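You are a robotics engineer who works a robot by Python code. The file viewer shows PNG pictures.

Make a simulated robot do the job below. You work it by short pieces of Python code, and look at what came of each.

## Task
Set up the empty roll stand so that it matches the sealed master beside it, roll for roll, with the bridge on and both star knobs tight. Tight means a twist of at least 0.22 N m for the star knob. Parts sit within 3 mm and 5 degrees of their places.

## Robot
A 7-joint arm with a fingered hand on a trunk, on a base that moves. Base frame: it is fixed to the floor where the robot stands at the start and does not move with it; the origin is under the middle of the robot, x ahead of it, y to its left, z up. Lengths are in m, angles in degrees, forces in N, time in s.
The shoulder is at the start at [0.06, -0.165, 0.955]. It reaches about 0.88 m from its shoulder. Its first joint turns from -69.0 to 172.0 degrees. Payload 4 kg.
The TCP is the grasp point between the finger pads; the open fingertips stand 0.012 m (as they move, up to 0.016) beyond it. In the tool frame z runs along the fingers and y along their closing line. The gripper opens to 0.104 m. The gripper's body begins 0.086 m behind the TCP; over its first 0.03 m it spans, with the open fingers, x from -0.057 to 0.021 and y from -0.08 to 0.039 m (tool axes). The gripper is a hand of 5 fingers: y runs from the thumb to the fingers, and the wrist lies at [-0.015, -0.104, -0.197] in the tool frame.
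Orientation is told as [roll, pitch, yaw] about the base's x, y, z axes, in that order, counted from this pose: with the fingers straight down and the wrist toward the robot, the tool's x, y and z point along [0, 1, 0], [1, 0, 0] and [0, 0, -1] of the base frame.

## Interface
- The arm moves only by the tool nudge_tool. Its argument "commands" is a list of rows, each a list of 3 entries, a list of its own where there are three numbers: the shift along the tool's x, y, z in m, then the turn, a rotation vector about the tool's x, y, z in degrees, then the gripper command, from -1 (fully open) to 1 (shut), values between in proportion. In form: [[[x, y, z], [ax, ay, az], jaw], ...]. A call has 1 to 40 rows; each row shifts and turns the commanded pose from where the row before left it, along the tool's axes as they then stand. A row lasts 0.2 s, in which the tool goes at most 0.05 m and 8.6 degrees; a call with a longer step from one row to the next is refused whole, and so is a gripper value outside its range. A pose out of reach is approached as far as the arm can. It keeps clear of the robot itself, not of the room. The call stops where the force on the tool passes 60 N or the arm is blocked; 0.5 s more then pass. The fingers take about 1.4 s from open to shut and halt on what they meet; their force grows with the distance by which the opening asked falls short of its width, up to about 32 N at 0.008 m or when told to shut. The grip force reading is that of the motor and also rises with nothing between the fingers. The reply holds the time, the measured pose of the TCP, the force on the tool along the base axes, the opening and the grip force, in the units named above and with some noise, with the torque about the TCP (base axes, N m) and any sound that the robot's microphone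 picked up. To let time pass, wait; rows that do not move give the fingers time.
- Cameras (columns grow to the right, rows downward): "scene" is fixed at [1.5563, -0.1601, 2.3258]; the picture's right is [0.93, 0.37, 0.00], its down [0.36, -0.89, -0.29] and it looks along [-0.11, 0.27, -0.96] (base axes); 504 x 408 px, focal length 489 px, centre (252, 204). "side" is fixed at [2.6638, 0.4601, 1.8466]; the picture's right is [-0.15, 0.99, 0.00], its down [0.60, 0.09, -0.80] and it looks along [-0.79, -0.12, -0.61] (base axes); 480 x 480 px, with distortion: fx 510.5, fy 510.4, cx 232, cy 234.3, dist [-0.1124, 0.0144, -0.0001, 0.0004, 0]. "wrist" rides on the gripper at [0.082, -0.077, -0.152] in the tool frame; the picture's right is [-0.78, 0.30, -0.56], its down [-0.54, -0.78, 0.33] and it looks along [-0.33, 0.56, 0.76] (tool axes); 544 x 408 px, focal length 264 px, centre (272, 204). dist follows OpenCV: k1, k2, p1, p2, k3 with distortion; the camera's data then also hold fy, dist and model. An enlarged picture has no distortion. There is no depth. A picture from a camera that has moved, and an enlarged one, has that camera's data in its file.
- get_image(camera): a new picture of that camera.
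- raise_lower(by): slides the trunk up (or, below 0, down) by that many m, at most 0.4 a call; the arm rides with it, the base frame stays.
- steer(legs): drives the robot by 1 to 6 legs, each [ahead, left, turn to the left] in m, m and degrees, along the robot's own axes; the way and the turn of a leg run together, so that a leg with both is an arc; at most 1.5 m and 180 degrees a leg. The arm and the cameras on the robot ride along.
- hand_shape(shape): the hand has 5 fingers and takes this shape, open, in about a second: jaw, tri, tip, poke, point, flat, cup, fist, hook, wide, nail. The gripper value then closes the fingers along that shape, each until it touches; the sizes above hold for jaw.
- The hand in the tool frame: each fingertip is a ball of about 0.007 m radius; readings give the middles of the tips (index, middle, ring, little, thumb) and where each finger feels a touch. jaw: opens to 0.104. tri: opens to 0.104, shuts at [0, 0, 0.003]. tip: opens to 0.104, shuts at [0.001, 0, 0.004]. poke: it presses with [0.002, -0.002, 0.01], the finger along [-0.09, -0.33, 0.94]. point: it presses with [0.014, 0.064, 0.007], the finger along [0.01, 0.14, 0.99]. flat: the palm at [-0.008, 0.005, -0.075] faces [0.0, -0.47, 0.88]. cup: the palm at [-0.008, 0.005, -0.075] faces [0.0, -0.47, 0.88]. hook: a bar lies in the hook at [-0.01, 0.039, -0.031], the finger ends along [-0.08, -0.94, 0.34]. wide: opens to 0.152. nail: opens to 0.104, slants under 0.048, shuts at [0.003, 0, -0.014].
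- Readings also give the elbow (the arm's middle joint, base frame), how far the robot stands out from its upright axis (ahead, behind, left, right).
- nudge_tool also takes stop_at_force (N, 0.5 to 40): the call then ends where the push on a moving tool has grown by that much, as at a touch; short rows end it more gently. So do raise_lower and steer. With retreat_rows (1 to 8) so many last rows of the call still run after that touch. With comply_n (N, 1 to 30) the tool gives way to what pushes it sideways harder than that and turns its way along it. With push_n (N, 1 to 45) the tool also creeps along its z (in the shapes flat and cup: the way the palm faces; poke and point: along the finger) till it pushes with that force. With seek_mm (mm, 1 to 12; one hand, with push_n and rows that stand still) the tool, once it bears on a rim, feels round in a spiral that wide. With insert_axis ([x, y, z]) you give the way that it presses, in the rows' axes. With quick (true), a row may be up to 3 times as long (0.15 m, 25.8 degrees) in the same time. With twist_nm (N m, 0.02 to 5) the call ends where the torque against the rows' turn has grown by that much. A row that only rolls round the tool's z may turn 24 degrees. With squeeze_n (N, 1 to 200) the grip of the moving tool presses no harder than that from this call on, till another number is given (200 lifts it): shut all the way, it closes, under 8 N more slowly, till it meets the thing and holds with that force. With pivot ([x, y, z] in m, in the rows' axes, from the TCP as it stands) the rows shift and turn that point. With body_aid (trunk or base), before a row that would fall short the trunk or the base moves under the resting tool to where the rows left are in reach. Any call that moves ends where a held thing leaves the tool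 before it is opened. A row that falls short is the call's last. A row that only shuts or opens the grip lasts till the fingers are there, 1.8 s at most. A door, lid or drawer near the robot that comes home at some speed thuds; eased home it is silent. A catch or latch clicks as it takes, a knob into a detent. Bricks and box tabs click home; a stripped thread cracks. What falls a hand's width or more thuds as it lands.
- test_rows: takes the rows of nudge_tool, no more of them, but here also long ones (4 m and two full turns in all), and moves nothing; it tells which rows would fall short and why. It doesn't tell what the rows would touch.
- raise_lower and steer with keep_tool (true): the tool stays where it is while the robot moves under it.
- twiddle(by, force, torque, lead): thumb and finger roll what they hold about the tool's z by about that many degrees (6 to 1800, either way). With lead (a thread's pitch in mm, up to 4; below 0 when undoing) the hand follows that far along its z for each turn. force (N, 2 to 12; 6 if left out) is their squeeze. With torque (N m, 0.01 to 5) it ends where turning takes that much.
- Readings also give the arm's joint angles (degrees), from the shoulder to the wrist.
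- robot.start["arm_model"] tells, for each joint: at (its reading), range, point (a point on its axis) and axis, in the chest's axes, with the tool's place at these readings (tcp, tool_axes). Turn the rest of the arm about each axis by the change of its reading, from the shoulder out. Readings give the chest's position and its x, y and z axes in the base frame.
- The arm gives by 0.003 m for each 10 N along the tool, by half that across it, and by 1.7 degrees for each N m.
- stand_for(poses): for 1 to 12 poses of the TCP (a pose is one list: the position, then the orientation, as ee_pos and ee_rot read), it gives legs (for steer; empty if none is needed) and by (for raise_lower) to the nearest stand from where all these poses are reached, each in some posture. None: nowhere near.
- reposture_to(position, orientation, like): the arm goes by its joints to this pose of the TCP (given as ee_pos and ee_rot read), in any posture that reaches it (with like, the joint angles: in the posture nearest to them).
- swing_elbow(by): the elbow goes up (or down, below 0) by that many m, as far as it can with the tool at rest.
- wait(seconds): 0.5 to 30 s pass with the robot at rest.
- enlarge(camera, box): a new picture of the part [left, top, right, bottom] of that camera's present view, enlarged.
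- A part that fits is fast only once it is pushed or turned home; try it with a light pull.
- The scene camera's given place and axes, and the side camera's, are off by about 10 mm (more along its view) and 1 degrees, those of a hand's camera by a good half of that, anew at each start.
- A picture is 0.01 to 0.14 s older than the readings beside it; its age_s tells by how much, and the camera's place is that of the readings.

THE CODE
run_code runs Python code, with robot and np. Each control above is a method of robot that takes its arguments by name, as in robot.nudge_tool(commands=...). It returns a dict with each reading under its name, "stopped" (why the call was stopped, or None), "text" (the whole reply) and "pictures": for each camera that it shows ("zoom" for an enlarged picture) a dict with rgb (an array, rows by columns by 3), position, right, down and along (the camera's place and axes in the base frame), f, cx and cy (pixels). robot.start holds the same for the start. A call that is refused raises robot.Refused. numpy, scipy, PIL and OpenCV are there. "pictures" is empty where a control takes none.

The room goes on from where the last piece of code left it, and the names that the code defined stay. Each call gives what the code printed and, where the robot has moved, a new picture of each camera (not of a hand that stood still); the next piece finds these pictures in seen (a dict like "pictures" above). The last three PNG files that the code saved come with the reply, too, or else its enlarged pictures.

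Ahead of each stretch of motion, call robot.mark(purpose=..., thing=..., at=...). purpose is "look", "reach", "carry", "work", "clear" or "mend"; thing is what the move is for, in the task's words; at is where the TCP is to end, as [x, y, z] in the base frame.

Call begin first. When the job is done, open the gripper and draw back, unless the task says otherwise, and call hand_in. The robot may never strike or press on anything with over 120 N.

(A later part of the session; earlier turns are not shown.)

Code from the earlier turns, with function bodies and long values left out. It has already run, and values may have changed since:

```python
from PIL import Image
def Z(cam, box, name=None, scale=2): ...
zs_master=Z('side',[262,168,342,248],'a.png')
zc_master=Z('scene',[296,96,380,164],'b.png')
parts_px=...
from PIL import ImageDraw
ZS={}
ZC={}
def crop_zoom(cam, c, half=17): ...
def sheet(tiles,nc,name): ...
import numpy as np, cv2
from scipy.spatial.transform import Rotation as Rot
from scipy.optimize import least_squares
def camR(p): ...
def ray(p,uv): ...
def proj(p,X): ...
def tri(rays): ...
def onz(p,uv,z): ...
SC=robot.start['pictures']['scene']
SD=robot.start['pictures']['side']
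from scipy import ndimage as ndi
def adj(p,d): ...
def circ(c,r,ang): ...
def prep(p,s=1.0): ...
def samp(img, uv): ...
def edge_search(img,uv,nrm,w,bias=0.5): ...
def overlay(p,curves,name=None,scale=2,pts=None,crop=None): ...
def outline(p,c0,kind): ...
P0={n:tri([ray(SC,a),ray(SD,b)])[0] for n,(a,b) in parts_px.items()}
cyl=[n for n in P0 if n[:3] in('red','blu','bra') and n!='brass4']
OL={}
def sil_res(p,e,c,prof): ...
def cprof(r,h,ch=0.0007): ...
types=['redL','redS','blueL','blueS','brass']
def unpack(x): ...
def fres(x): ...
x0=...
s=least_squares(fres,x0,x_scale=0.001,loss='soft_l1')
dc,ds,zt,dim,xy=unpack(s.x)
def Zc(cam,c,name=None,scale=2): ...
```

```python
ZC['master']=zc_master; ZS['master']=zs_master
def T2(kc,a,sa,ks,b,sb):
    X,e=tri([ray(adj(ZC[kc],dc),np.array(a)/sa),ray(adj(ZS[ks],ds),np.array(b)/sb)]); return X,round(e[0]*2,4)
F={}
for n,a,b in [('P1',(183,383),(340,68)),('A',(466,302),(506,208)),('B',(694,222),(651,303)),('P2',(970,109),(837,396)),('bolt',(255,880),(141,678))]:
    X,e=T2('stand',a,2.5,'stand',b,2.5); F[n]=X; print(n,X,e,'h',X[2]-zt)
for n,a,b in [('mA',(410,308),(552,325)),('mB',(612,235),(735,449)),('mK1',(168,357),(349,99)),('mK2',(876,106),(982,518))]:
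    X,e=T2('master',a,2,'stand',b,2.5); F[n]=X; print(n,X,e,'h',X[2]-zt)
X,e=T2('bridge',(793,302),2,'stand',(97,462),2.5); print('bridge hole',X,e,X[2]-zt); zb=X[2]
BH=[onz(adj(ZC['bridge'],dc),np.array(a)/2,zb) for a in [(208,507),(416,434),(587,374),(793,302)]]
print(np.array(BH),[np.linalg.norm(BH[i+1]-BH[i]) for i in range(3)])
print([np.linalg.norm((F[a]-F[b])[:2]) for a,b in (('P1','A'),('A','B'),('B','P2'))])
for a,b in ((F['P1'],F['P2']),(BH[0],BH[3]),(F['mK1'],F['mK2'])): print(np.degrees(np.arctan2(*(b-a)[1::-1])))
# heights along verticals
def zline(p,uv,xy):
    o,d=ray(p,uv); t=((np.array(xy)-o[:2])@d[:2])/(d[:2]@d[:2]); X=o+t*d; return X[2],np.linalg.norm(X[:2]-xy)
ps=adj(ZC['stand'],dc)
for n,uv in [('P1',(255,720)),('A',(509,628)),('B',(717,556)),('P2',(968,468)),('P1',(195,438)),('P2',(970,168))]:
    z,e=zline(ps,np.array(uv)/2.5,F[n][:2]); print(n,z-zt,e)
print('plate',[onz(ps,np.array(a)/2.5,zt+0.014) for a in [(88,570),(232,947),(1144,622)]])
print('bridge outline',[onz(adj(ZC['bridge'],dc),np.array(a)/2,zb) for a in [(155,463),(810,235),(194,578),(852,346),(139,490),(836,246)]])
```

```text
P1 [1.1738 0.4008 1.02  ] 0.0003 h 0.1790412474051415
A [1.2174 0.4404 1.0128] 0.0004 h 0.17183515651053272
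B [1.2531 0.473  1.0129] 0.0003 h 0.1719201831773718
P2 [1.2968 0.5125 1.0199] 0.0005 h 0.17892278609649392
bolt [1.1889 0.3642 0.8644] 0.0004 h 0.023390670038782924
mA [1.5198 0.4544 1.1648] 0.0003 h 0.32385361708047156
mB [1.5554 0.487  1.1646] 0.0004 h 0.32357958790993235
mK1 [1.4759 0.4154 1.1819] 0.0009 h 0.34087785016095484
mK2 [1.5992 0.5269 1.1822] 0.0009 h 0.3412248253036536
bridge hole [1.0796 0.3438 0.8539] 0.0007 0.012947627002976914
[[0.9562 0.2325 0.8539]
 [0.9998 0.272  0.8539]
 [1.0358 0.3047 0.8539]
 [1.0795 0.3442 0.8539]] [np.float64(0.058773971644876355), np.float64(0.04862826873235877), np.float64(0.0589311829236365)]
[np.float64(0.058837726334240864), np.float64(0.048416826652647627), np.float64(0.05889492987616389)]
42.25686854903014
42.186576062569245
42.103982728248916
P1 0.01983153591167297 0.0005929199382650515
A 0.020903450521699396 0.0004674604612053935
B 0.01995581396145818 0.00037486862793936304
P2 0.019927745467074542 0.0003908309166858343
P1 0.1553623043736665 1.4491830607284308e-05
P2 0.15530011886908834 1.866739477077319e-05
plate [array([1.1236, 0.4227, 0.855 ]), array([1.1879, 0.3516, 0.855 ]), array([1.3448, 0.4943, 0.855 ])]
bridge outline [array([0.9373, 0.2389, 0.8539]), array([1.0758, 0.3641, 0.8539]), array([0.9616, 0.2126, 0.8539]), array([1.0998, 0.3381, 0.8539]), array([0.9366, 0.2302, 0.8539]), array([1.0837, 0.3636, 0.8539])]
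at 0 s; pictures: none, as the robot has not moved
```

```python
def fit_curves(model,x0,scale,iters=(8,5,3,2.5),sig=1.0,prior=None,gmin=4,verbose=True):
    """model(x)-> list of (pic, pts3d (N,3) ordered curve). edge based fit"""
    x=np.array(x0,float)
    for w in iters:
        obs=[]
        for p,C in model(x):
            U=proj(p,C); t=np.gradient(U,axis=0); n=np.stack([t[:,1],-t[:,0]],1); n/=np.linalg.norm(n,axis=1)[:,None]+1e-9
            e,g=edge_search(prep(p['_src'] if '_src' in p else p,sig),U,n,w)
            obs.append((e,n,(g>gmin)*np.minimum(1,g/15)**0.5))
        def f(x):
            r=[((proj(p,C)-e)*n).sum(1)*wt for (p,C),(e,n,wt) in zip(model(x),obs)]
            if prior is not None: r.append(prior(x))
            return np.concatenate(r)
        s=least_squares(f,x,x_scale=scale,loss='cauchy',f_scale=max(0.7,w/4)); x=s.x
    if verbose: print('fit med res',round(np.median(np.abs(s.fun[s.fun!=0])),2),'n',(s.fun!=0).sum(),'/',len(s.fun))
    return x
def A_(p,d):
    q=adj(p,d); q['_src']=p; return q
def arc(p,c,r,which,n=40,half=80):
    a0=np.arctan2(p['position'][1]-c[1],p['position'][0]-c[0])
    if which=='all': return circ(c,r,np.linspace(0,2*np.pi,2*n,endpoint=False))
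    return circ(c,r,a0+(0 if which=='near' else np.pi)+np.radians(np.linspace(-half,half,n)))
XY={n:np.array(xy[n]) for n in xy}
for n in ['coneA','coneB','coneC','coneD','gear1','gear2','knob1','knob2']:
    XY[n]=tri([ray(adj(SC,dc),parts_px[n][0]),ray(adj(SD,ds),parts_px[n][1])])[0][:2]
# hole centres by dark blob in the scene view
def dark_centre(p,c0,rad,thr=0.6):
    g=prep(p,0.8).mean(2); yy,xx=np.mgrid[:g.shape[0],:g.shape[1]]
    m=(xx-c0[0])**2+(yy-c0[1])**2<rad**2
    lo,hi=np.percentile(g[m],5),np.percentile(g[m],80)
    b=(g<lo+thr*(hi-lo))&m; L,k=ndi.label(b); l=1+np.argmax(ndi.sum(b,L,range(1,k+1)))
    b=ndi.binary_fill_holes(L==l); return np.array([xx[b].mean()+.5,yy[b].mean()+.5])
Hh={'cone':0.020,'gear':0.012,'knob':0.022}
for n in ['coneA','coneB','coneC','coneD','gear1','gear2','knob1','knob2']:
    p=A_(ZC[n],dc); c0=proj(p,[*XY[n],zt+Hh[n[:4]]])[0]
    XY[n]=onz(p,dark_centre(ZC[n],c0,28 if n[0]!='k' else 17),zt+Hh[n[:4]])[:2]
tl=[]
for n in ['coneA','coneB','coneC','coneD']:
    pc,ps=A_(ZC[n],dc),A_(ZS[n],ds); up=n in('coneB','coneC')
    def model(x):
        c=lambda h:(x[0],x[1],zt+h); o=[]
        for p in (pc,ps):
            o.append((p,arc(p,c(x[2]),x[3],'all')))
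            o.append((p,arc(p,c(x[2]),x[4],'far')))
            if up: o.append((p,arc(p,c(0),x[5],'near')))
        if up: o+= [(ps,arc(ps,c(x[6]),x[5],'near')),(ps,arc(ps,c(x[7]),x[4],'near'))]
        else: o+= [(ps,arc(ps,c(x[2]-x[6]),x[4],'near'))]
        return o
    x=fit_curves(model,[*XY[n],0.02,0.0085,0.017 if up else 0.029,0.029,0.005,0.015],0.001,iters=(5,3,2.5)); print(n,x); XY[n]=x[:2]
    for p in(pc,ps):
        c=proj(p,[*x[:2],zt+0.01])[0]; tl.append(overlay(p,[C for q,C in model(x) if q is p],scale=2,crop=[c[0]-85,c[1]-85,c[0]+85,c[1]+85]).resize((340,340)))
sheet(tl,4,'a.png')
```

```text
fit med res 0.23 n 276 / 280
coneA [0.8515 0.1328 0.0224 0.0084 0.0292 0.8916 0.008  0.015 ]
fit med res 0.31 n 393 / 400
coneB [ 1.1694 -0.1667  0.0217  0.0083  0.0181  0.0287  0.0075  0.0141]
fit med res 0.31 n 397 / 400
coneC [1.4087 0.0882 0.0221 0.0084 0.018  0.0286 0.0077 0.0144]
fit med res 0.23 n 274 / 280
coneD [1.6353 0.2817 0.0221 0.0083 0.0293 0.029  0.0075 0.015 ]
at 0 s; pictures: a.png
```

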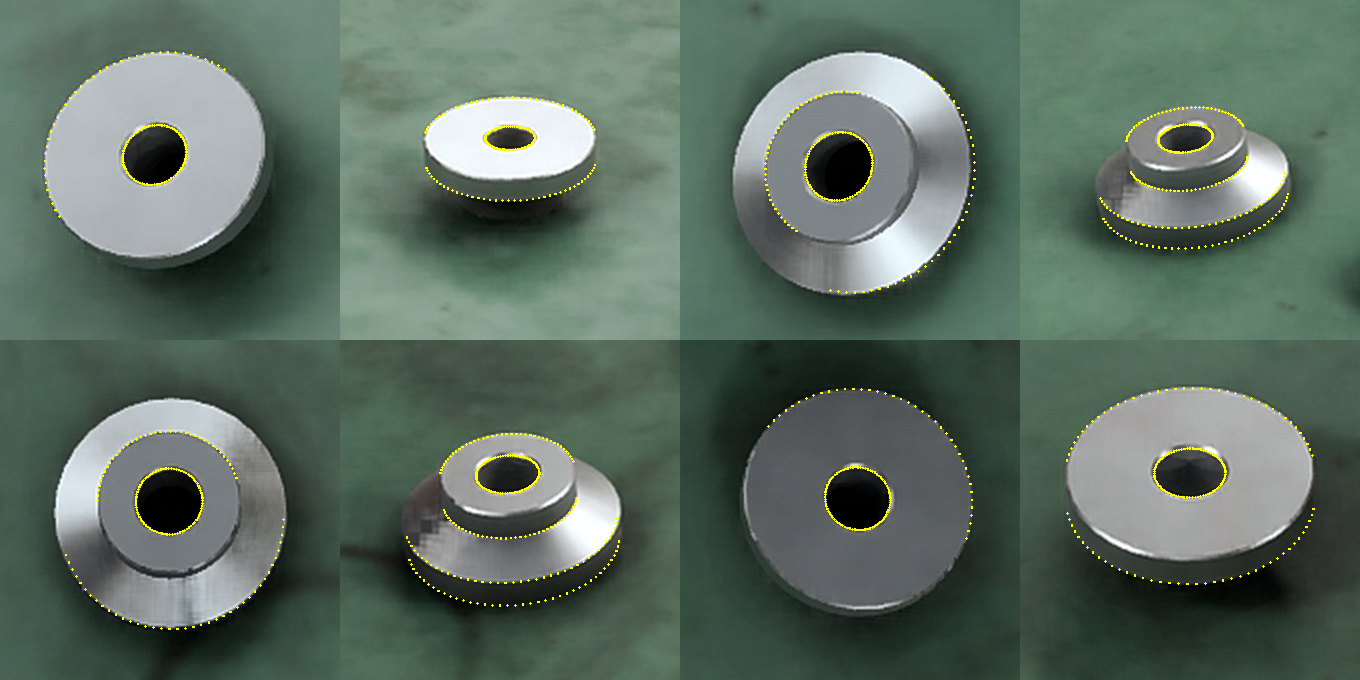

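```python
PROF={'gear':[(0.0275,0),(0.0275,0.012)],'brass':[(0.0135,0),(0.0135,0.0125)],'blueS':[(0.017,0),(0.017,0.0105)],'blueL':[(0.030,0),(0.030,0.0105)],
'redS':[(0.020,0),(0.020,0.0165)],'redL':[(0.0272,0),(0.0272,0.0165)],
'coneUp':[(0.029,0),(0.029,0.0075),(0.018,0.0145),(0.018,0.022)],'coneDn':[(0.018,0),(0.018,0.0075),(0.029,0.0145),(0.029,0.022)]}
stackA=['gear','brass','blueS','redL','coneUp','coneDn','blueL','redS','brass']
stackB=['gear','brass','blueL','redS','coneDn','coneUp','blueS','redL','brass']
zm=F['mA'][2]-0.152
ims=[]
for p in (A_(ZS['master'],ds),A_(ZC['master'],dc)):
    cur=[]
    for k,st in (('mA',stackA),('mB',stackB)):
        z=zm
        for t in st:
            for r,h in PROF[t]: cur.append(arc(p,(*F[k][:2],z+h),r,'near',n=25,half=85))
            z+=PROF[t][-1][1]
    ims.append(overlay(p,cur,scale=2.4))
print(z-zm)
ims[0].save('a.png'); ims[1].save('b.png')
tl=[]
for n in ['gear1','gear2','knob1','knob2']:
    for p in (A_(ZC[n],dc),A_(ZS[n],ds)):
        c=proj(p,[*XY[n],zt+0.01])[0]
        if n[0]=='g': cur=[arc(p,(*XY[n],zt+0.012),r,'all',n=20) for r in (0.0085,0.0205)]+[arc(p,(*XY[n],zt),0.0275,'near')]
        else: cur=[arc(p,(*XY[n],zt+0.022),r,'all',n=20) for r in (0.0055,0.0175)]+[arc(p,(*XY[n],zt),0.0095,'near')]
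        tl.append(overlay(p,cur,scale=2,crop=[c[0]-85,c[1]-85,c[0]+85,c[1]+85]).resize((340,340)))
sheet(tl,4,'c.png')
```

```text
0.1349999999999998
at 0 s; pictures: a.png, b.png, c.png
```

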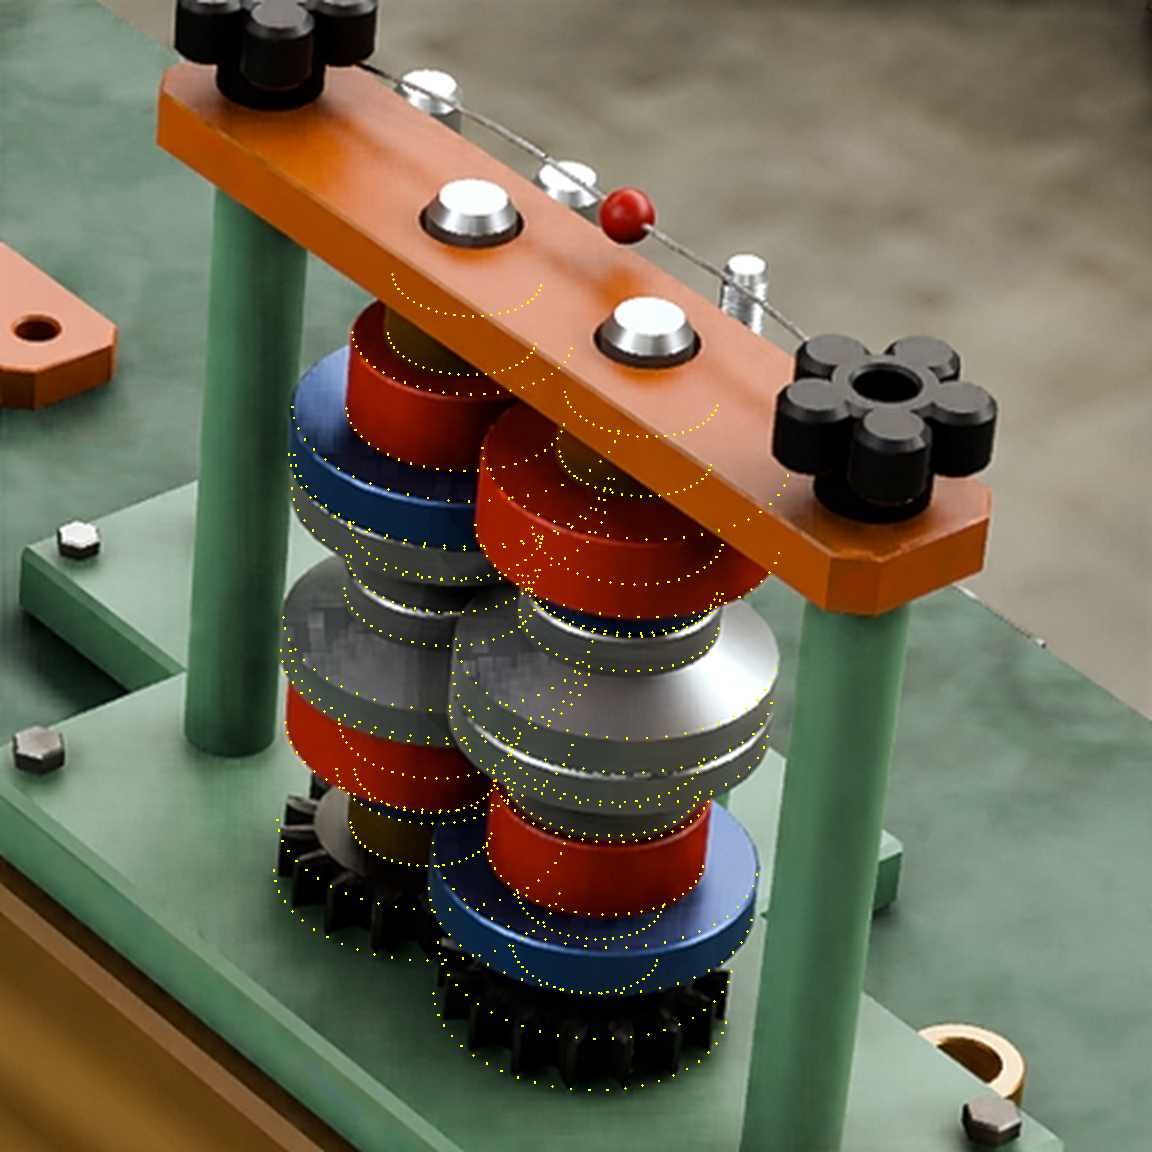

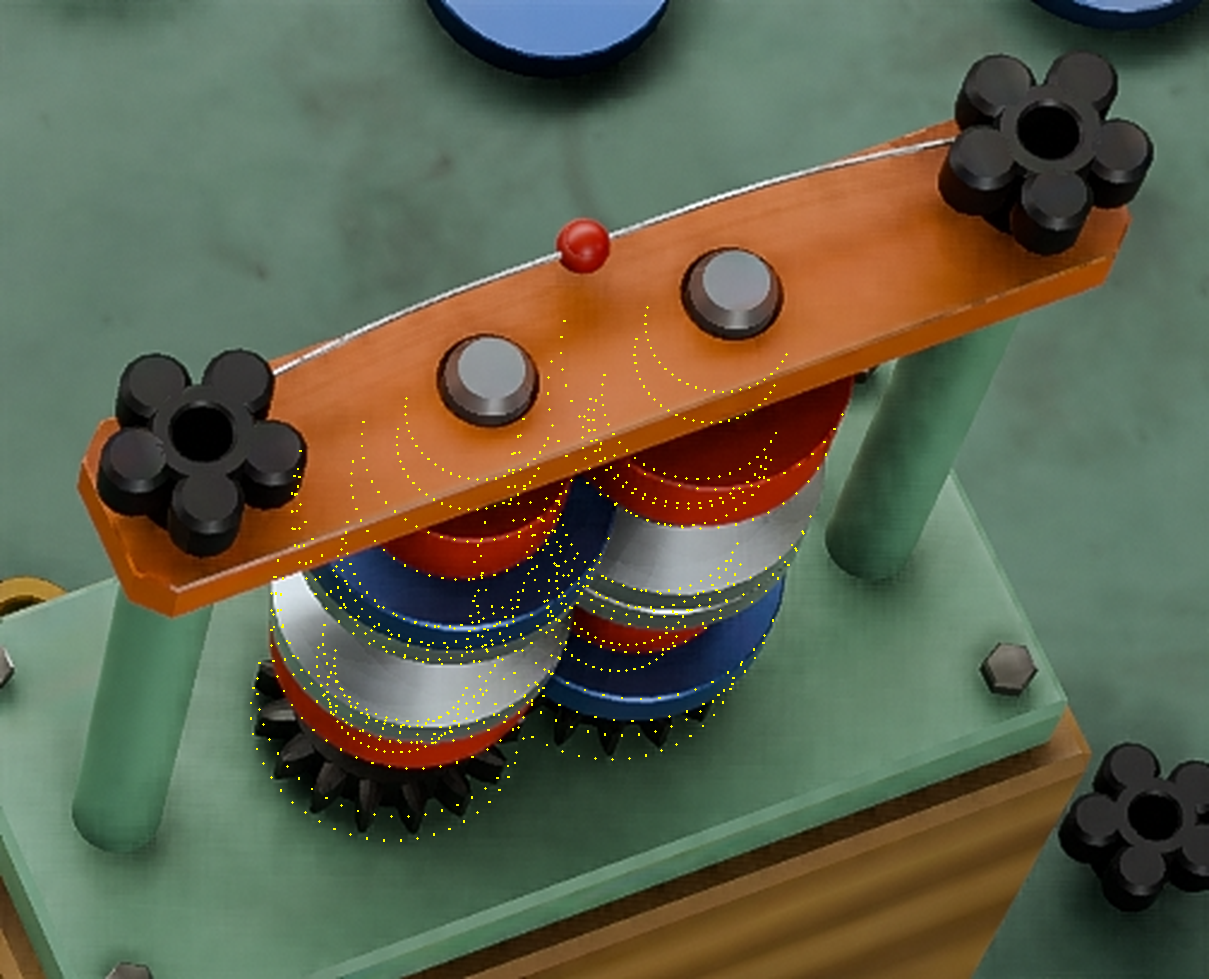

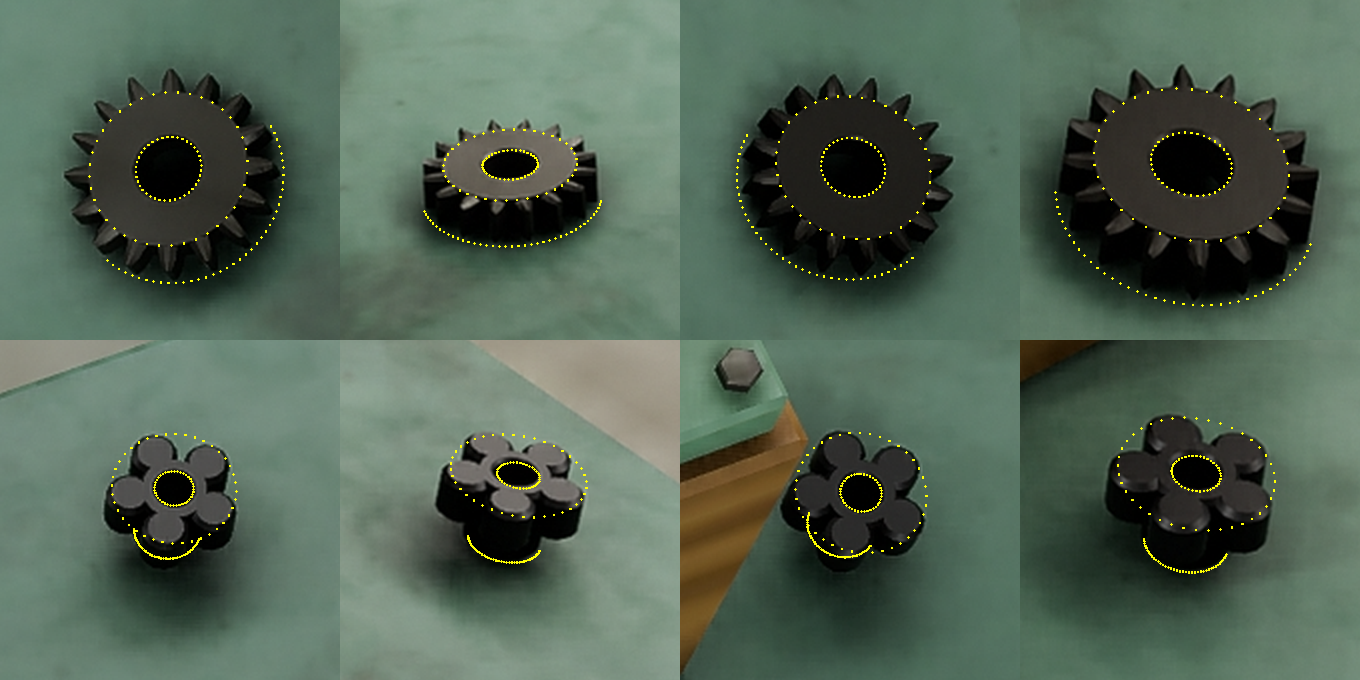

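```python
sc,sd=adj(SC,dc),adj(SD,ds)
ang=np.radians(42.2); eu=np.array([np.cos(ang),np.sin(ang),0]); ev=np.array([np.sin(ang),-np.cos(ang),0])
corn=[onz(sc,np.array(a)/2.5,zt) for a in [(52,423),(179,914),(1153,538),(932,121)]]
O=corn[0].copy(); O[2]=0
def uv(X): X=np.r_[X[:2],0]-O; return np.array([X@eu,X@ev])
def W(u,v,z=0): return O+u*eu+v*ev+np.array([0,0,z])
print('corners',[uv(c) for c in corn],O)
# brass4 from its visible far arc
p=A_(ZC['brass4'],dc)
b0=onz(sc,(297.2,141),zt+0.0125)
m=lambda x:[(p,circ((x[0],x[1],zt+0.0125),0.0135,np.radians(np.linspace(70,170,30)))),(p,circ((x[0],x[1],zt+0.0125),0.0084,np.radians(np.linspace(85,160,20))))]
x=fit_curves(m,b0[:2],0.001); XY['brass4']=x
overlay(p,[C for _,C in m(x)],'a.png',scale=2)
XY['bridge']=np.mean(BH,0)[:2]
for n in XY: print(n,XY[n],uv(XY[n]))
for n in F: print(n,uv(F[n]),F[n][2]-zt)
print('block bottom',[uv(onz(sc,np.array(a)/2.5,zt)) for a in [(748,475),(713,404),(903,421)]],[uv(onz(sd,np.array(a)/2.5,zt)) for a in [(639,665),(759,769),(829,737)]])
print('robot',uv([0,0]))
print('floor things: boxes',[uv(onz(sd,np.array(a)/2.5,0)) for a in [(856,420),(966,486),(1095,562),(1200,505)]],'crates',[uv(onz(sd,np.array(a)/2.5,0)) for a in [(630,300),(770,382)]])
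print('column',[uv(onz(sc,np.array(a)/2.5,0)) for a in [(725,952),(570,1015)]],'machine',[uv(onz(sc,np.array(a)/2.5,0)) for a in [(930,905),(1155,815)]])
print('legs',[uv(onz(sd,np.array(a)/2.5,0)) for a in [(312,832),(950,1150)]])
# robot base picture
Zc('scene',(10,190),'b.png',1.5)
pp=robot.enlarge(camera='side',box=[115,0,260,145])['pictures']['zoom']; Image.fromarray(pp['rgb']).resize((1000,1000),Image.LANCZOS).save('c.png')
```

```text
corners [array([0., 0.]), array([0.002 , 0.6537]), array([1.263 , 0.6539]), array([1.2638, 0.0005])] [0.6214 0.1017 0.    ]
fit med res 0.62 n 40 / 50
redL1 [ 1.0568 -0.0383] [0.2285 0.3961]
blueS1 [ 1.2018 -0.082 ] [0.3066 0.5259]
redL2 [ 1.3001 -0.017 ] [0.4231 0.5438]
redS1 [1.3089 0.1476] [0.5401 0.4278]
brass1 [1.5203 0.1246] [0.6814 0.5868]
brass2 [1.7672 0.4109] [1.0566 0.5406]
blueS2 [1.8824 0.473 ] [1.1836 0.5719]
redS2 [1.7362 0.6874] [1.2193 0.3149]
blueL1 [1.6083 0.7907] [1.1939 0.1525]
blueL2 [1.4876 0.7309] [1.0643 0.1157]
brass3 [1.3547 0.5765] [0.8622 0.1408]
coneA [0.8515 0.1328] [0.1914 0.1315]
coneB [ 1.1694 -0.1667] [0.2257 0.5669]
coneC [1.4087 0.0882] [0.5742 0.5388]
coneD [1.6353 0.2817] [0.8721 0.5477]
gear1 [1.1138 0.067 ] [0.3415 0.3564]
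gear2 [1.8135 0.5599] [1.1909 0.4613]
knob1 [1.3843 0.7168] [0.9784 0.0568]
knob2 [1.6841 0.5629] [1.097  0.3721]
brass4 [1.4311 0.5147] [0.8773 0.2379]
bridge [1.0178 0.2883] [0.4191 0.128 ]
P1 [0.6102 0.1495] 0.1790412474051415
A [0.6691 0.1494] 0.17183515651053272
B [0.7175 0.1492] 0.1719201831773718
P2 [0.7764 0.1493] 0.17892278609649392
bolt [0.5968 0.1867] 0.023390670038782924
mA [0.9025 0.3422] 0.32385361708047156
mB [0.9508 0.3419] 0.32357958790993235
mK1 [0.8438 0.3415] 0.34087785016095484
mK2 [1.01   0.3418] 0.3412248253036536
block bottom [array([0.8213, 0.3939]), array([0.8162, 0.2869]), array([1.037 , 0.3977])] [array([0.815 , 0.3946]), array([1.0324, 0.388 ]), array([1.0381, 0.2891])]
robot [-0.5286 -0.3421]
floor things: boxes [array([-0.5071, -1.3708]), array([-0.0771, -1.371 ]), array([ 0.3512, -1.3796]), array([ 0.3452, -1.8425])] crates [array([-1.5535, -1.3051]), array([-0.8263, -1.3137])]
column [array([0.6109, 0.9688]), array([0.3159, 0.9686])] machine [array([0.9864, 1.0261]), array([1.4385, 1.0297])]
legs [array([0.0816, 0.6154]), array([1.2376, 0.0777])]
at 0 s; pictures: a.png, b.png, c.png
```

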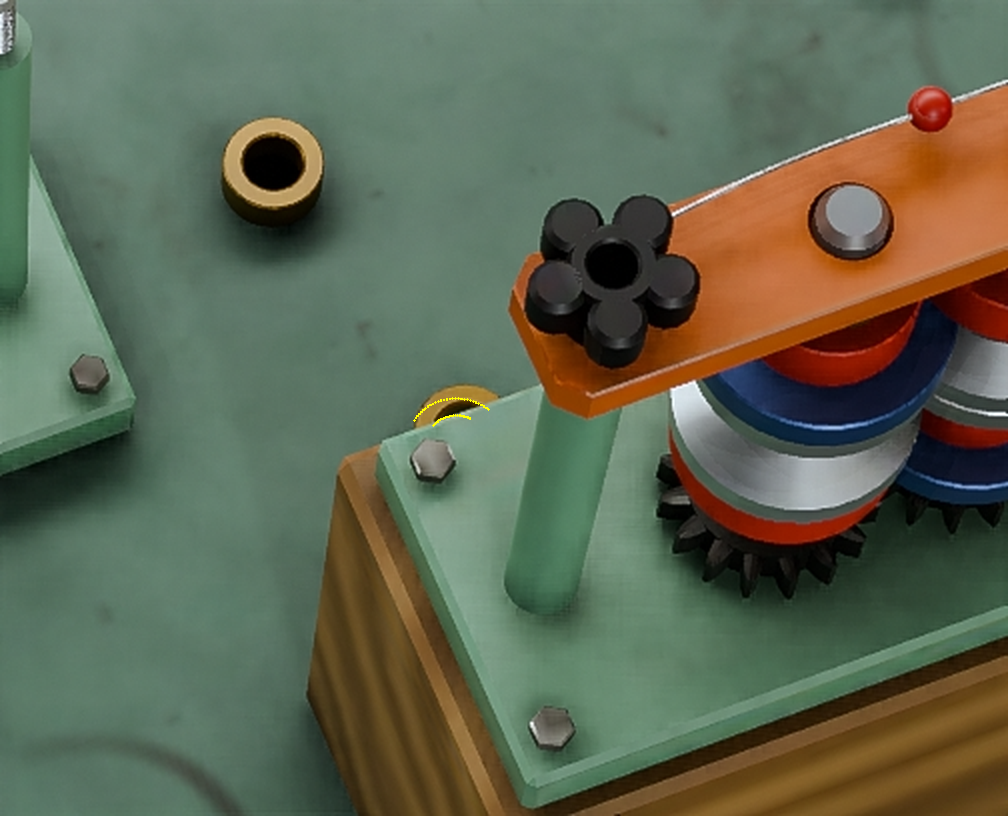

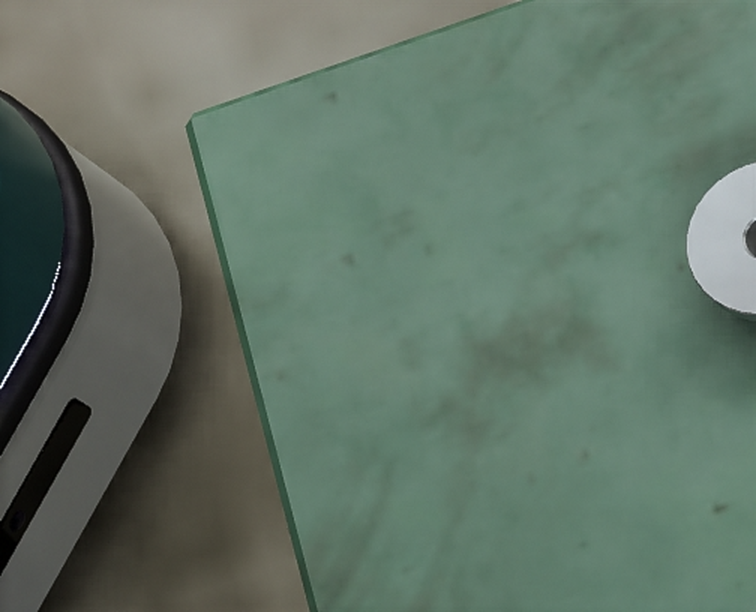

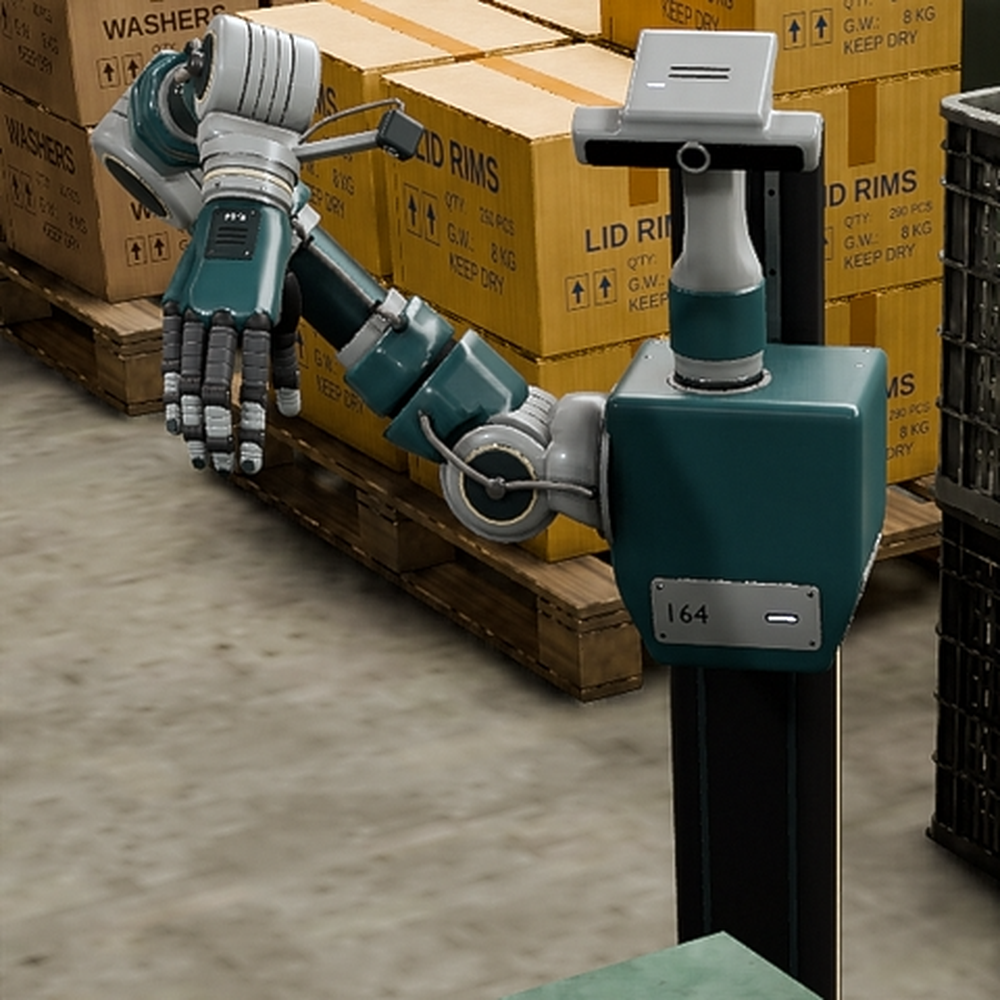

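```python
b0=onz(sc,(297.2,140.5),zt+0.0125)
p=A_(ZC['brass4'],dc)
x=fit_curves(m,onz(p,(232,213),zt+0.0125)[:2],0.001,iters=(4,3,2.5)); XY['brass4']=x; print(uv(x))
overlay(p,[C for _,C in m(x)],'a.png',scale=4,crop=[180,160,290,250])
# shelf edge: intersection of two planes
for z in (0.15,0.2,0.25,0.3):
    print(z,'scene',uv(onz(sc,np.array((358,874))/2.5,z)),uv(onz(sc,np.array((957,640))/2.5,z)),'side',uv(onz(sd,np.array((295,772))/2.5,z)),uv(onz(sd,np.array((568,1198))/2.5,z)),uv(onz(sd,np.array((975,1088))/2.5,z)))
pb,_=crop_zoom('scene',(10,190)); pb=A_(pb,dc)
for z in (0.05,0.15,0.25): print(z,[onz(pb,np.array(a)/1.5,z)[:2] for a in [(70,145),(150,205),(181,300),(160,390),(100,505),(42,608)]],[onz(pb,np.array(a)/1.5,z)[:2] for a in [(0,90),(75,170),(93,250),(65,355),(0,460)]])
wp=robot.enlarge(camera='wrist',box=[0,0,330,248])['pictures']['zoom']; Image.fromarray(wp['rgb']).resize((1088,816),Image.LANCZOS).save('b.png')
AM=robot.start['arm_model']; AX=np.array(AM['axis']); AX/=np.linalg.norm(AX,axis=1)[:,None]; PT=np.array(AM['point']); Q0=np.array(AM['at']); RNG=np.array(AM['range'])
TA=np.array(AM['tool_axes']).T; u_,s_,v_=np.linalg.svd(TA); TA=u_@v_
def fk(q):
    R=np.eye(3);t=np.zeros(3);pts=[];axs=[]
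    for i in range(7):
        pts.append(R@PT[i]+t); axs.append(R@AX[i])
        Ri=Rot.from_rotvec(AX[i]*np.radians(q[i]-Q0[i])).as_matrix()
        t=t+R@(PT[i]-Ri@PT[i]); R=R@Ri
    return R@np.array(AM['tcp'])+t,R@TA,np.array(pts),np.array(axs)
print(fk(np.zeros(7)))
R0=np.array([[0,1,0],[1,0,0],[0,0,-1.]]).T
def Rtool(rpy): return Rot.from_euler('xyz',rpy,degrees=True).as_matrix()@R0
def pose(n,yaw,z=0.012): return [*XY[n],zt+z,0,0,yaw]
for names,yaw in ((['brass1'],-48),(['blueS2'],-48),(['coneD'],20),(['gear1','coneB','redL2','coneC','coneA'],-48)):
    r=robot.stand_for(poses=[pose(n,yaw) for n in names]); print(names,r['text'],{k:v for k,v in r.items() if k not in('text','pictures')})
```

```text
fit med res 0.35 n 50 / 50
[0.8811 0.2349]
0.15 scene [0.0663 0.6205] [1.1934 0.6185] side [0.0626 0.6194] [1.031  0.6466] [1.2306 0.0582]
0.2 scene [0.0766 0.6252] [1.1778 0.6232] side [0.1124 0.6337] [1.0524 0.6601] [1.246 0.089]
0.25 scene [0.087  0.6299] [1.1623 0.6279] side [0.1623 0.648 ] [1.0737 0.6736] [1.2615 0.1199]
0.3 scene [0.0973 0.6345] [1.1467 0.6326] side [0.2121 0.6623] [1.095  0.6871] [1.2769 0.1507]
0.05 [array([0.0693, 0.2048]), array([0.1289, 0.1897]), array([0.1726, 0.1469]), array([0.1877, 0.097 ]), array([0.1898, 0.0276]), array([ 0.1895, -0.0345])] [array([0.016 , 0.2195]), array([0.0794, 0.1928]), array([0.1125, 0.155 ]), array([0.1288, 0.0958]), array([0.1259, 0.0302])]
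0.15 [array([0.1347, 0.1887]), array([0.1916, 0.1742]), array([0.2335, 0.1333]), array([0.2479, 0.0856]), array([0.2499, 0.0192]), array([ 0.2496, -0.0401])] [array([0.0837, 0.2027]), array([0.1443, 0.1772]), array([0.176 , 0.1411]), array([0.1915, 0.0845]), array([0.1888, 0.0218])]
0.25 [array([0.2001, 0.1726]), array([0.2544, 0.1587]), array([0.2943, 0.1198]), array([0.3081, 0.0742]), array([0.31  , 0.0109]), array([ 0.3097, -0.0457])] [array([0.1514, 0.1859]), array([0.2093, 0.1616]), array([0.2395, 0.1271]), array([0.2543, 0.0732]), array([0.2517, 0.0133])]
(array([ 0.0245, -0.1496, -0.88  ]), array([[ 0.0002,  0.7995, -0.6007],
       [ 1.    , -0.0019, -0.0022],
       [-0.0029, -0.6007, -0.7995]]), array([[ 0.0588, -0.0921,  0.0003],
       [ 0.0588, -0.1621,  0.0005],
       [ 0.059 , -0.1624, -0.1015],
       [ 0.0792, -0.163 , -0.3395],
       [ 0.0593, -0.1634, -0.4419],
       [ 0.0596, -0.164 , -0.6596],
       [ 0.0596, -0.1642, -0.7145]]), array([[ 0.    , -1.    ,  0.003 ],
       [-1.    ,  0.    , -0.0012],
       [ 0.0012, -0.003 , -1.    ],
       [-0.0001, -1.    ,  0.003 ],
       [ 0.0013, -0.0029, -1.    ],
       [-0.0001, -1.    ,  0.0029],
       [ 0.0014, -0.0029, -1.    ]]))
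['brass1'] legs: [[0.9, 0.675, 0.0], [0.0, 0.0, 15.0]]
by: 0.1 {'stopped': None, 'legs': [[0.9, 0.675, 0.0], [0.0, 0.0, 15.0]], 'by': 0.1}
['blueS2'] legs: [[1.2, 0.9, 0.0], [0.0, 0.0, 30.0]]
by: 0.1 {'stopped': None, 'legs': [[1.2, 0.9, 0.0], [0.0, 0.0, 30.0]], 'by': 0.1}
['coneD'] legs: [[1.2, 0.9, 0.0]]
by: 0.1 {'stopped': None, 'legs': [[1.2, 0.9, 0.0]], 'by': 0.1}
['gear1', 'coneB', 'redL2', 'coneC', 'coneA'] legs: [[0.825, 0.6, 0.0]]
by: 0.0 {'stopped': None, 'legs': [[0.825, 0.6, 0.0]], 'by': 0.0}
at 0 s; pictures: scene, wrist, side, a.png, b.png
```

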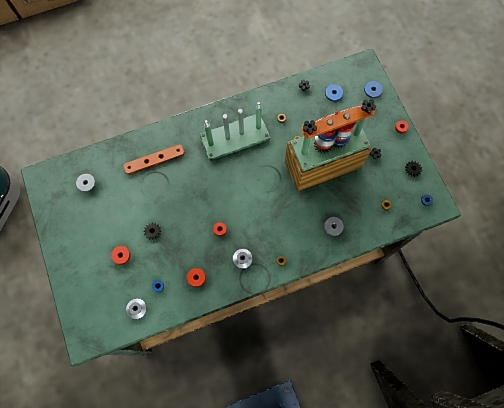

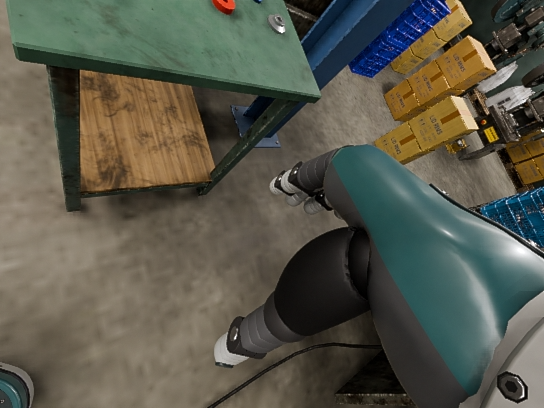

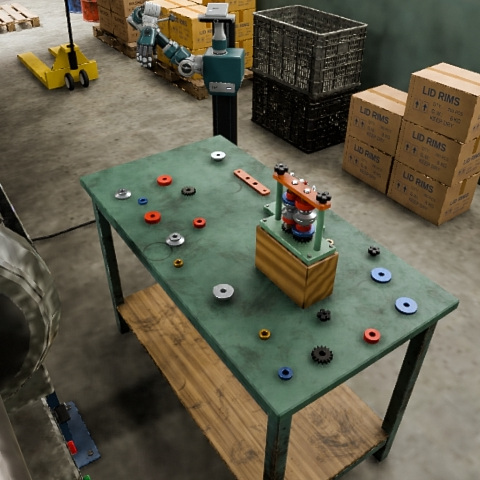

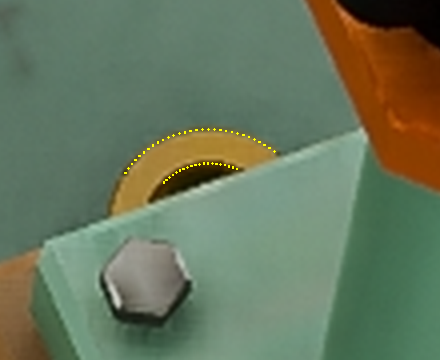

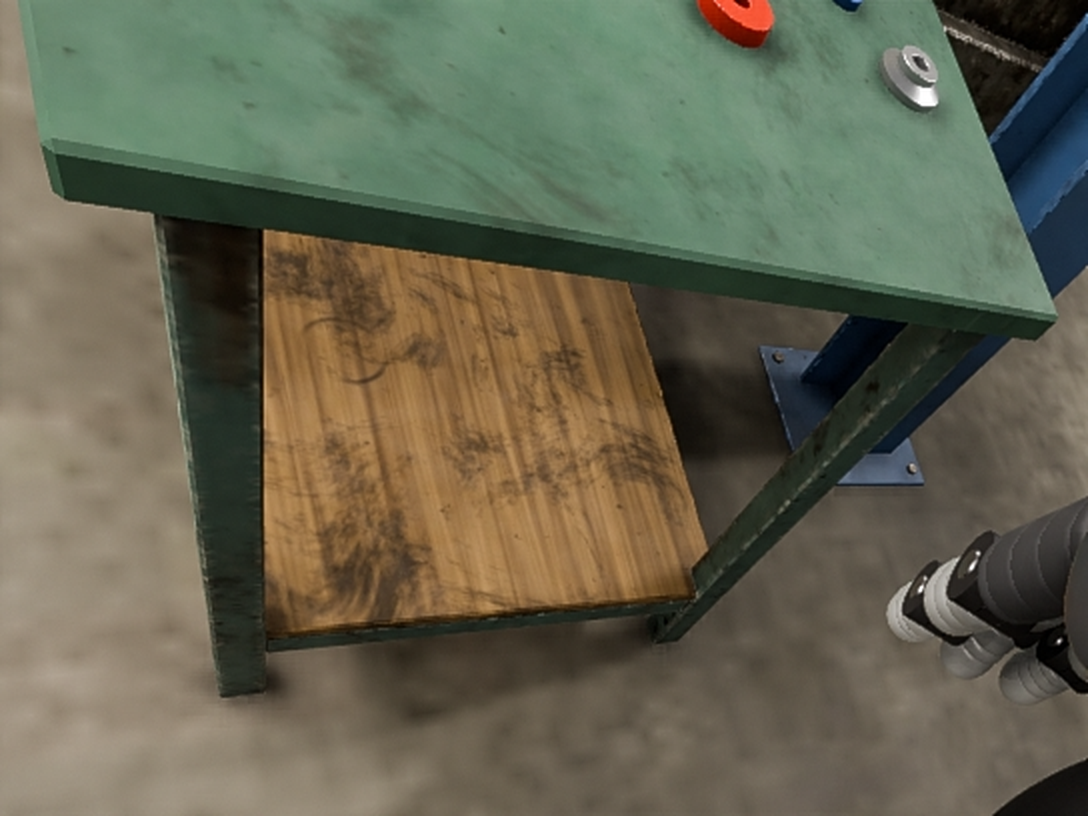

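```python
def Rz(a): return Rot.from_euler('z',a,degrees=True).as_matrix()
def fkq(q):
    R=np.eye(3);t=np.zeros(3);pts=np.zeros((7,3));axs=np.zeros((7,3))
    d=np.radians(np.asarray(q)-Q0)
    for i in range(7):
        pts[i]=R@PT[i]+t; axs[i]=R@AX[i]
        Ri=cv2.Rodrigues(AX[i]*d[i])[0]; t=t+R@(PT[i]-Ri@PT[i]); R=R@Ri
    return R@TCP0+t,R@TA,pts,axs
TCP0=np.array(AM['tcp'])
def ik(p,R,q0,qpref=None,n=60,g=0.15):
    q=np.array(q0,float)
    for it in range(n):
        t,Rq,pts,axs=fkq(q); e=np.r_[p-t,0.3*cv2.Rodrigues(R@Rq.T)[0].ravel()]
        J=np.vstack([np.cross(axs,t-pts).T,0.3*axs.T]); Jp=J.T@np.linalg.inv(J@J.T+1e-4*np.eye(6))
        dq=Jp@e
        if qpref is not None and it<n-12: dq+=(np.eye(7)-Jp@J)@np.radians(qpref-q)*g
        dq*=min(1,0.3/(np.abs(dq).max()+1e-9)); q=np.clip(q+np.degrees(dq),RNG[:,0],RNG[:,1])
    t,Rq,pts,axs=fkq(q); return q,np.linalg.norm(np.r_[p-t,0.3*cv2.Rodrigues(R@Rq.T)[0].ravel()]),pts
# obstacles in table coordinates (u0,u1,v0,v1,z0,z1)
OBS={'block':(0.815,1.038,0.287,0.395,0,0.177),'mtop':(0.826,1.028,0.312,0.372,0.17,0.343),'stand':(0.595,0.79,0.12,0.18,0,0.19)}
def T3(X): X=np.atleast_2d(X)-O; return np.stack([X@eu,X@ev,X[:,2]-zt],1)
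def dbox(P,b): 
    lo=np.array(b[0::2]);hi=np.array(b[1::2]); return np.linalg.norm(np.maximum(0,np.maximum(lo-P,P-hi)),axis=1)
def armclear(S,E,Wr,tcp,R):
    s=np.linspace(0,1,12)[:,None]
    P=np.vstack([S+(E-S)*s,E+(Wr-E)*s]); rad=np.r_[np.full(12,0.05),np.linspace(0.05,0.045,12)]
    hp=np.array([[-0.015,-0.104,-0.197],[-0.015,-0.07,-0.152],[-0.017,-0.04,-0.115],[0.082,-0.077,-0.152]]); P=np.vstack([P,tcp+hp@R.T]); rad=np.r_[rad,0.05,0.04,0.04,0.022]
    P=T3(P); return {k:round(float((dbox(P,b)-rad).min()),3) for k,b in OBS.items()}
QP=np.array([40,50,0,80,0,0,0.])
def trial(st,tcp,yawv,qp=QP):
    """st=(u,v,heading,chest z); yawv: hand direction left of +v"""
    c=W(st[0],st[1],st[3]); Rc=Rz(st[2]); R=Rtool([0,0,-47.8+yawv])
    q,e,pts=ik(Rc.T@(tcp-c),Rc.T@R,[40,50,0,80,60,-40,0],qp); Pw=pts@Rc.T+c
    return q.round(0),round(e,4),T3(Pw[3])[0].round(2),armclear(Pw[1],Pw[3],Pw[5],tcp,R)
def PP(n,z=0.008): return np.r_[XY[n],zt+z] if n in XY else np.r_[F[n][:2],zt+z]
for st,L in (((0.42,-0.26,0,1.25),[('gear1',0),('redL1',-15),('coneB',-10),('coneA',-30),('coneC',15),('redL2',0),('redS1',10),('blueS1',0),('bridge',0),('A',0),('B',0),('A',20)]),
             ((1.28,-0.26,-15,1.22),[('gear2',0),('blueS2',0),('brass2',-20),('blueL1',0),('blueL2',-20),('redS2',0),('brass3',-20),('brass4',-45),('knob2',-100),('knob1',-20),('A',0),('A',-25),('B',-25),('P1',-25)]),
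             ((0.70,-0.26,0,1.25),[('coneD',60),('coneD',40),('brass1',0),('blueL2',50),('redS1',0),('redL2',-20),('blueS1',-20),('coneC',0),('coneA',-60),('coneB',-30),('redL1',-40),('bridge',0),('A',0),('B',0)])):
    print(st)
    for n,y in L: print('  ',n,y,*trial(st,PP(n,0.2 if n in F else 0.008),y))
```

```text
(0.42, -0.26, 0, 1.25)
   gear1 0 [-12.  21.  39. 111.  13. -77.  20.] 0.0 [ 0.23 -0.03  0.1 ] {'block': 0.37, 'mtop': 0.382, 'stand': 0.176}
   redL1 -15 [ -7.  22.  54. 100.  10. -77.  15.] 0.0 [ 0.24 -0.01  0.1 ] {'block': 0.465, 'mtop': 0.476, 'stand': 0.291}
   coneB -10 [ 14.  49.  29.  52.  23. -57.  14.] 0.0 [0.23 0.14 0.21] {'block': 0.485, 'mtop': 0.502, 'stand': 0.29}
   coneA -30 [-31. -17.  65. 138.  10. -74.  20.] 0.0 [ 0.29 -0.27  0.12] {'block': 0.523, 'mtop': 0.542, 'stand': 0.272}
   coneC 15 [ 38.  30.   2.  54.  13. -60.  16.] 0.0 [0.38 0.16 0.19] {'block': 0.166, 'mtop': 0.183, 'stand': 0.129}
   redL2 0 [ 23.  38.  14.  65.  14. -64.  24.] 0.0 [0.3  0.14 0.17] {'block': 0.296, 'mtop': 0.313, 'stand': 0.217}
   redS1 10 [ 15.  28.   8.  89.   8. -75.  29.] 0.0 [0.32 0.08 0.13] {'block': 0.185, 'mtop': 0.197, 'stand': 0.114}
   blueS1 0 [  6.  44.  27.  70.  25. -63.  16.] 0.0 [0.22 0.11 0.18] {'block': 0.408, 'mtop': 0.422, 'stand': 0.292}
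   bridge 0 [-32. -13.  21. 144. -13. -75.  23.] 0.0 [ 0.28 -0.26  0.12] {'block': 0.371, 'mtop': 0.395, 'stand': 0.095}
   A 0 [  24.  -23.   -6.  127.  -56. -115.   17.] 0.0 [ 0.55 -0.1   0.13] {'block': 0.238, 'mtop': 0.227, 'stand': 0.085}
   B 0 [  28.  -23.   -9.  117.  -55. -115.   25.] 0.0 [ 0.56 -0.09  0.14] {'block': 0.213, 'mtop': 0.198, 'stand': 0.085}
   A 20 [  23.  -18.   -4.  132.  -39. -115.    4.] 0.0041 [ 0.53 -0.08  0.12] {'block': 0.24, 'mtop': 0.229, 'stand': 0.085}
(1.28, -0.26, -15, 1.22)
   gear2 0 [ 17.  38.   6.  86.  20. -73.  26.] 0.0 [1.05 0.07 0.13] {'block': 0.052, 'mtop': 0.072, 'stand': 0.216}
   blueS2 0 [ 42.  34.   3.  50.  17. -61.  11.] 0.0 [1.12 0.15 0.18] {'block': 0.056, 'mtop': 0.069, 'stand': 0.283}
   brass2 -20 [ 30.  40.  14.  59.  10. -66.  25.] 0.0 [1.07 0.12 0.17] {'block': -0.01, 'mtop': -0.0, 'stand': 0.229}
   blueL1 0 [-29.   8.  20. 144.   2. -83.  25.] 0.0 [ 1.05 -0.22  0.08] {'block': 0.183, 'mtop': 0.213, 'stand': 0.333}
   blueL2 -20 [-36.  -5.  45. 144.  11. -78.  20.] 0.0077 [ 1.09 -0.29  0.1 ] {'block': 0.176, 'mtop': 0.207, 'stand': 0.236}
   redS2 0 [ -3.  26.  13. 117.  10. -85.  30.] 0.0 [ 1.05 -0.04  0.07] {'block': 0.125, 'mtop': 0.144, 'stand': 0.254}
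   brass3 -20 [-43.  12.  71. 118.  43. -68.   4.] 0.0 [ 0.98 -0.26  0.13] {'block': 0.15, 'mtop': 0.18, 'stand': 0.033}
   brass4 -45 [ -3.  11.  69. 113.   1. -86.  10.] 0.0 [ 1.1  -0.08  0.05] {'block': 0.027, 'mtop': 0.052, 'stand': 0.068}
   knob2 -100 [  33.    8.   36.   81.  -53. -109.   79.] 0.0 [1.23 0.07 0.11] {'block': 0.061, 'mtop': 0.081, 'stand': 0.354}
   knob1 -20 [-57.  -5.  57. 141.  32. -61.  18.] 0.0 [ 1.04 -0.36  0.18] {'block': 0.234, 'mtop': 0.262, 'stand': 0.174}
   A 0 [ -15.   54.  116.   75.   32. -115.  -55.] 0.0 [ 0.9  -0.01  0.21] {'block': 0.238, 'mtop': 0.227, 'stand': 0.085}
   A -25 [   5.   53.  109.   87.    7. -111.  -45.] 0.0 [0.94 0.04 0.19] {'block': 0.198, 'mtop': 0.182, 'stand': 0.078}
   B -25 [   3.   46.  105.   99.   13. -115.  -37.] 0.0063 [0.96 0.02 0.16] {'block': 0.207, 'mtop': 0.176, 'stand': 0.086}
   P1 -25 [   3.   62.  117.   71.    2. -104.  -52.] 0.0 [0.92 0.04 0.23] {'block': 0.201, 'mtop': 0.204, 'stand': 0.078}
(0.7, -0.26, 0, 1.25)
   coneD 60 [ 57.  31.  13.  19.  36. -58. -57.] 0.0 [0.7  0.2  0.27] {'block': 0.021, 'mtop': 0.036, 'stand': 0.034}
   coneD 40 [ 45.  32.   1.  40.  34. -55. -20.] 0.0 [0.67 0.18 0.22] {'block': 0.015, 'mtop': 0.024, 'stand': -0.019}
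   brass1 0 [ 32.  41.  11.  48.  16. -57.  17.] 0.0 [0.59 0.17 0.21] {'block': 0.104, 'mtop': 0.13, 'stand': -0.033}
   blueL2 50 [ 14.   7. -25. 106.  -3. -82.  25.] 0.0 [ 0.69 -0.01  0.09] {'block': 0.144, 'mtop': 0.174, 'stand': 0.054}
   redS1 0 [-11.  32.  45.  93.  25. -70.  11.] 0.0 [0.48 0.02 0.13] {'block': 0.171, 'mtop': 0.182, 'stand': 0.045}
   redL2 -20 [  7.  48.  43.  53.  18. -59.  16.] 0.0 [0.49 0.12 0.2 ] {'block': 0.285, 'mtop': 0.304, 'stand': 0.047}
   blueS1 -20 [  1.  57.  52.  36.  30. -51.  -1.] 0.0 [0.45 0.13 0.24] {'block': 0.347, 'mtop': 0.358, 'stand': 0.09}
   coneC 0 [  8.  46.  26.  65.  27. -60.  14.] 0.0 [0.5  0.12 0.18] {'block': 0.15, 'mtop': 0.17, 'stand': 0.032}
   coneA -60 [-24.   7. 100. 102.  14. -76.  16.] 0.0 [ 0.49 -0.15  0.1 ] {'block': 0.431, 'mtop': 0.409, 'stand': 0.205}
   coneB -30 [  8.  68.  13.  15.  62. -40.   4.] 0.065 [0.45 0.16 0.29] {'block': 0.351, 'mtop': 0.346, 'stand': 0.119}
   redL1 -40 [ -9.  38.  81.  66.   9. -66.   9.] 0.0 [0.46 0.04 0.16] {'block': 0.374, 'mtop': 0.392, 'stand': 0.1}
   bridge 0 [-66.   0.  58. 127.  48. -45.   6.] 0.0005 [ 0.4  -0.29  0.26] {'block': 0.371, 'mtop': 0.395, 'stand': 0.095}
   A 0 [ -27.   39.   42.  144.   33. -115.   58.] 0.1167 [ 0.41 -0.    0.18] {'block': 0.238, 'mtop': 0.215, 'stand': 0.067}
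   B 0 [ -18.   62.   22.  144.   40. -115.   86.] 0.1017 [0.41 0.1  0.26] {'block': 0.213, 'mtop': 0.176, 'stand': 0.084}
at 0 s; pictures: none, as the robot has not moved
```

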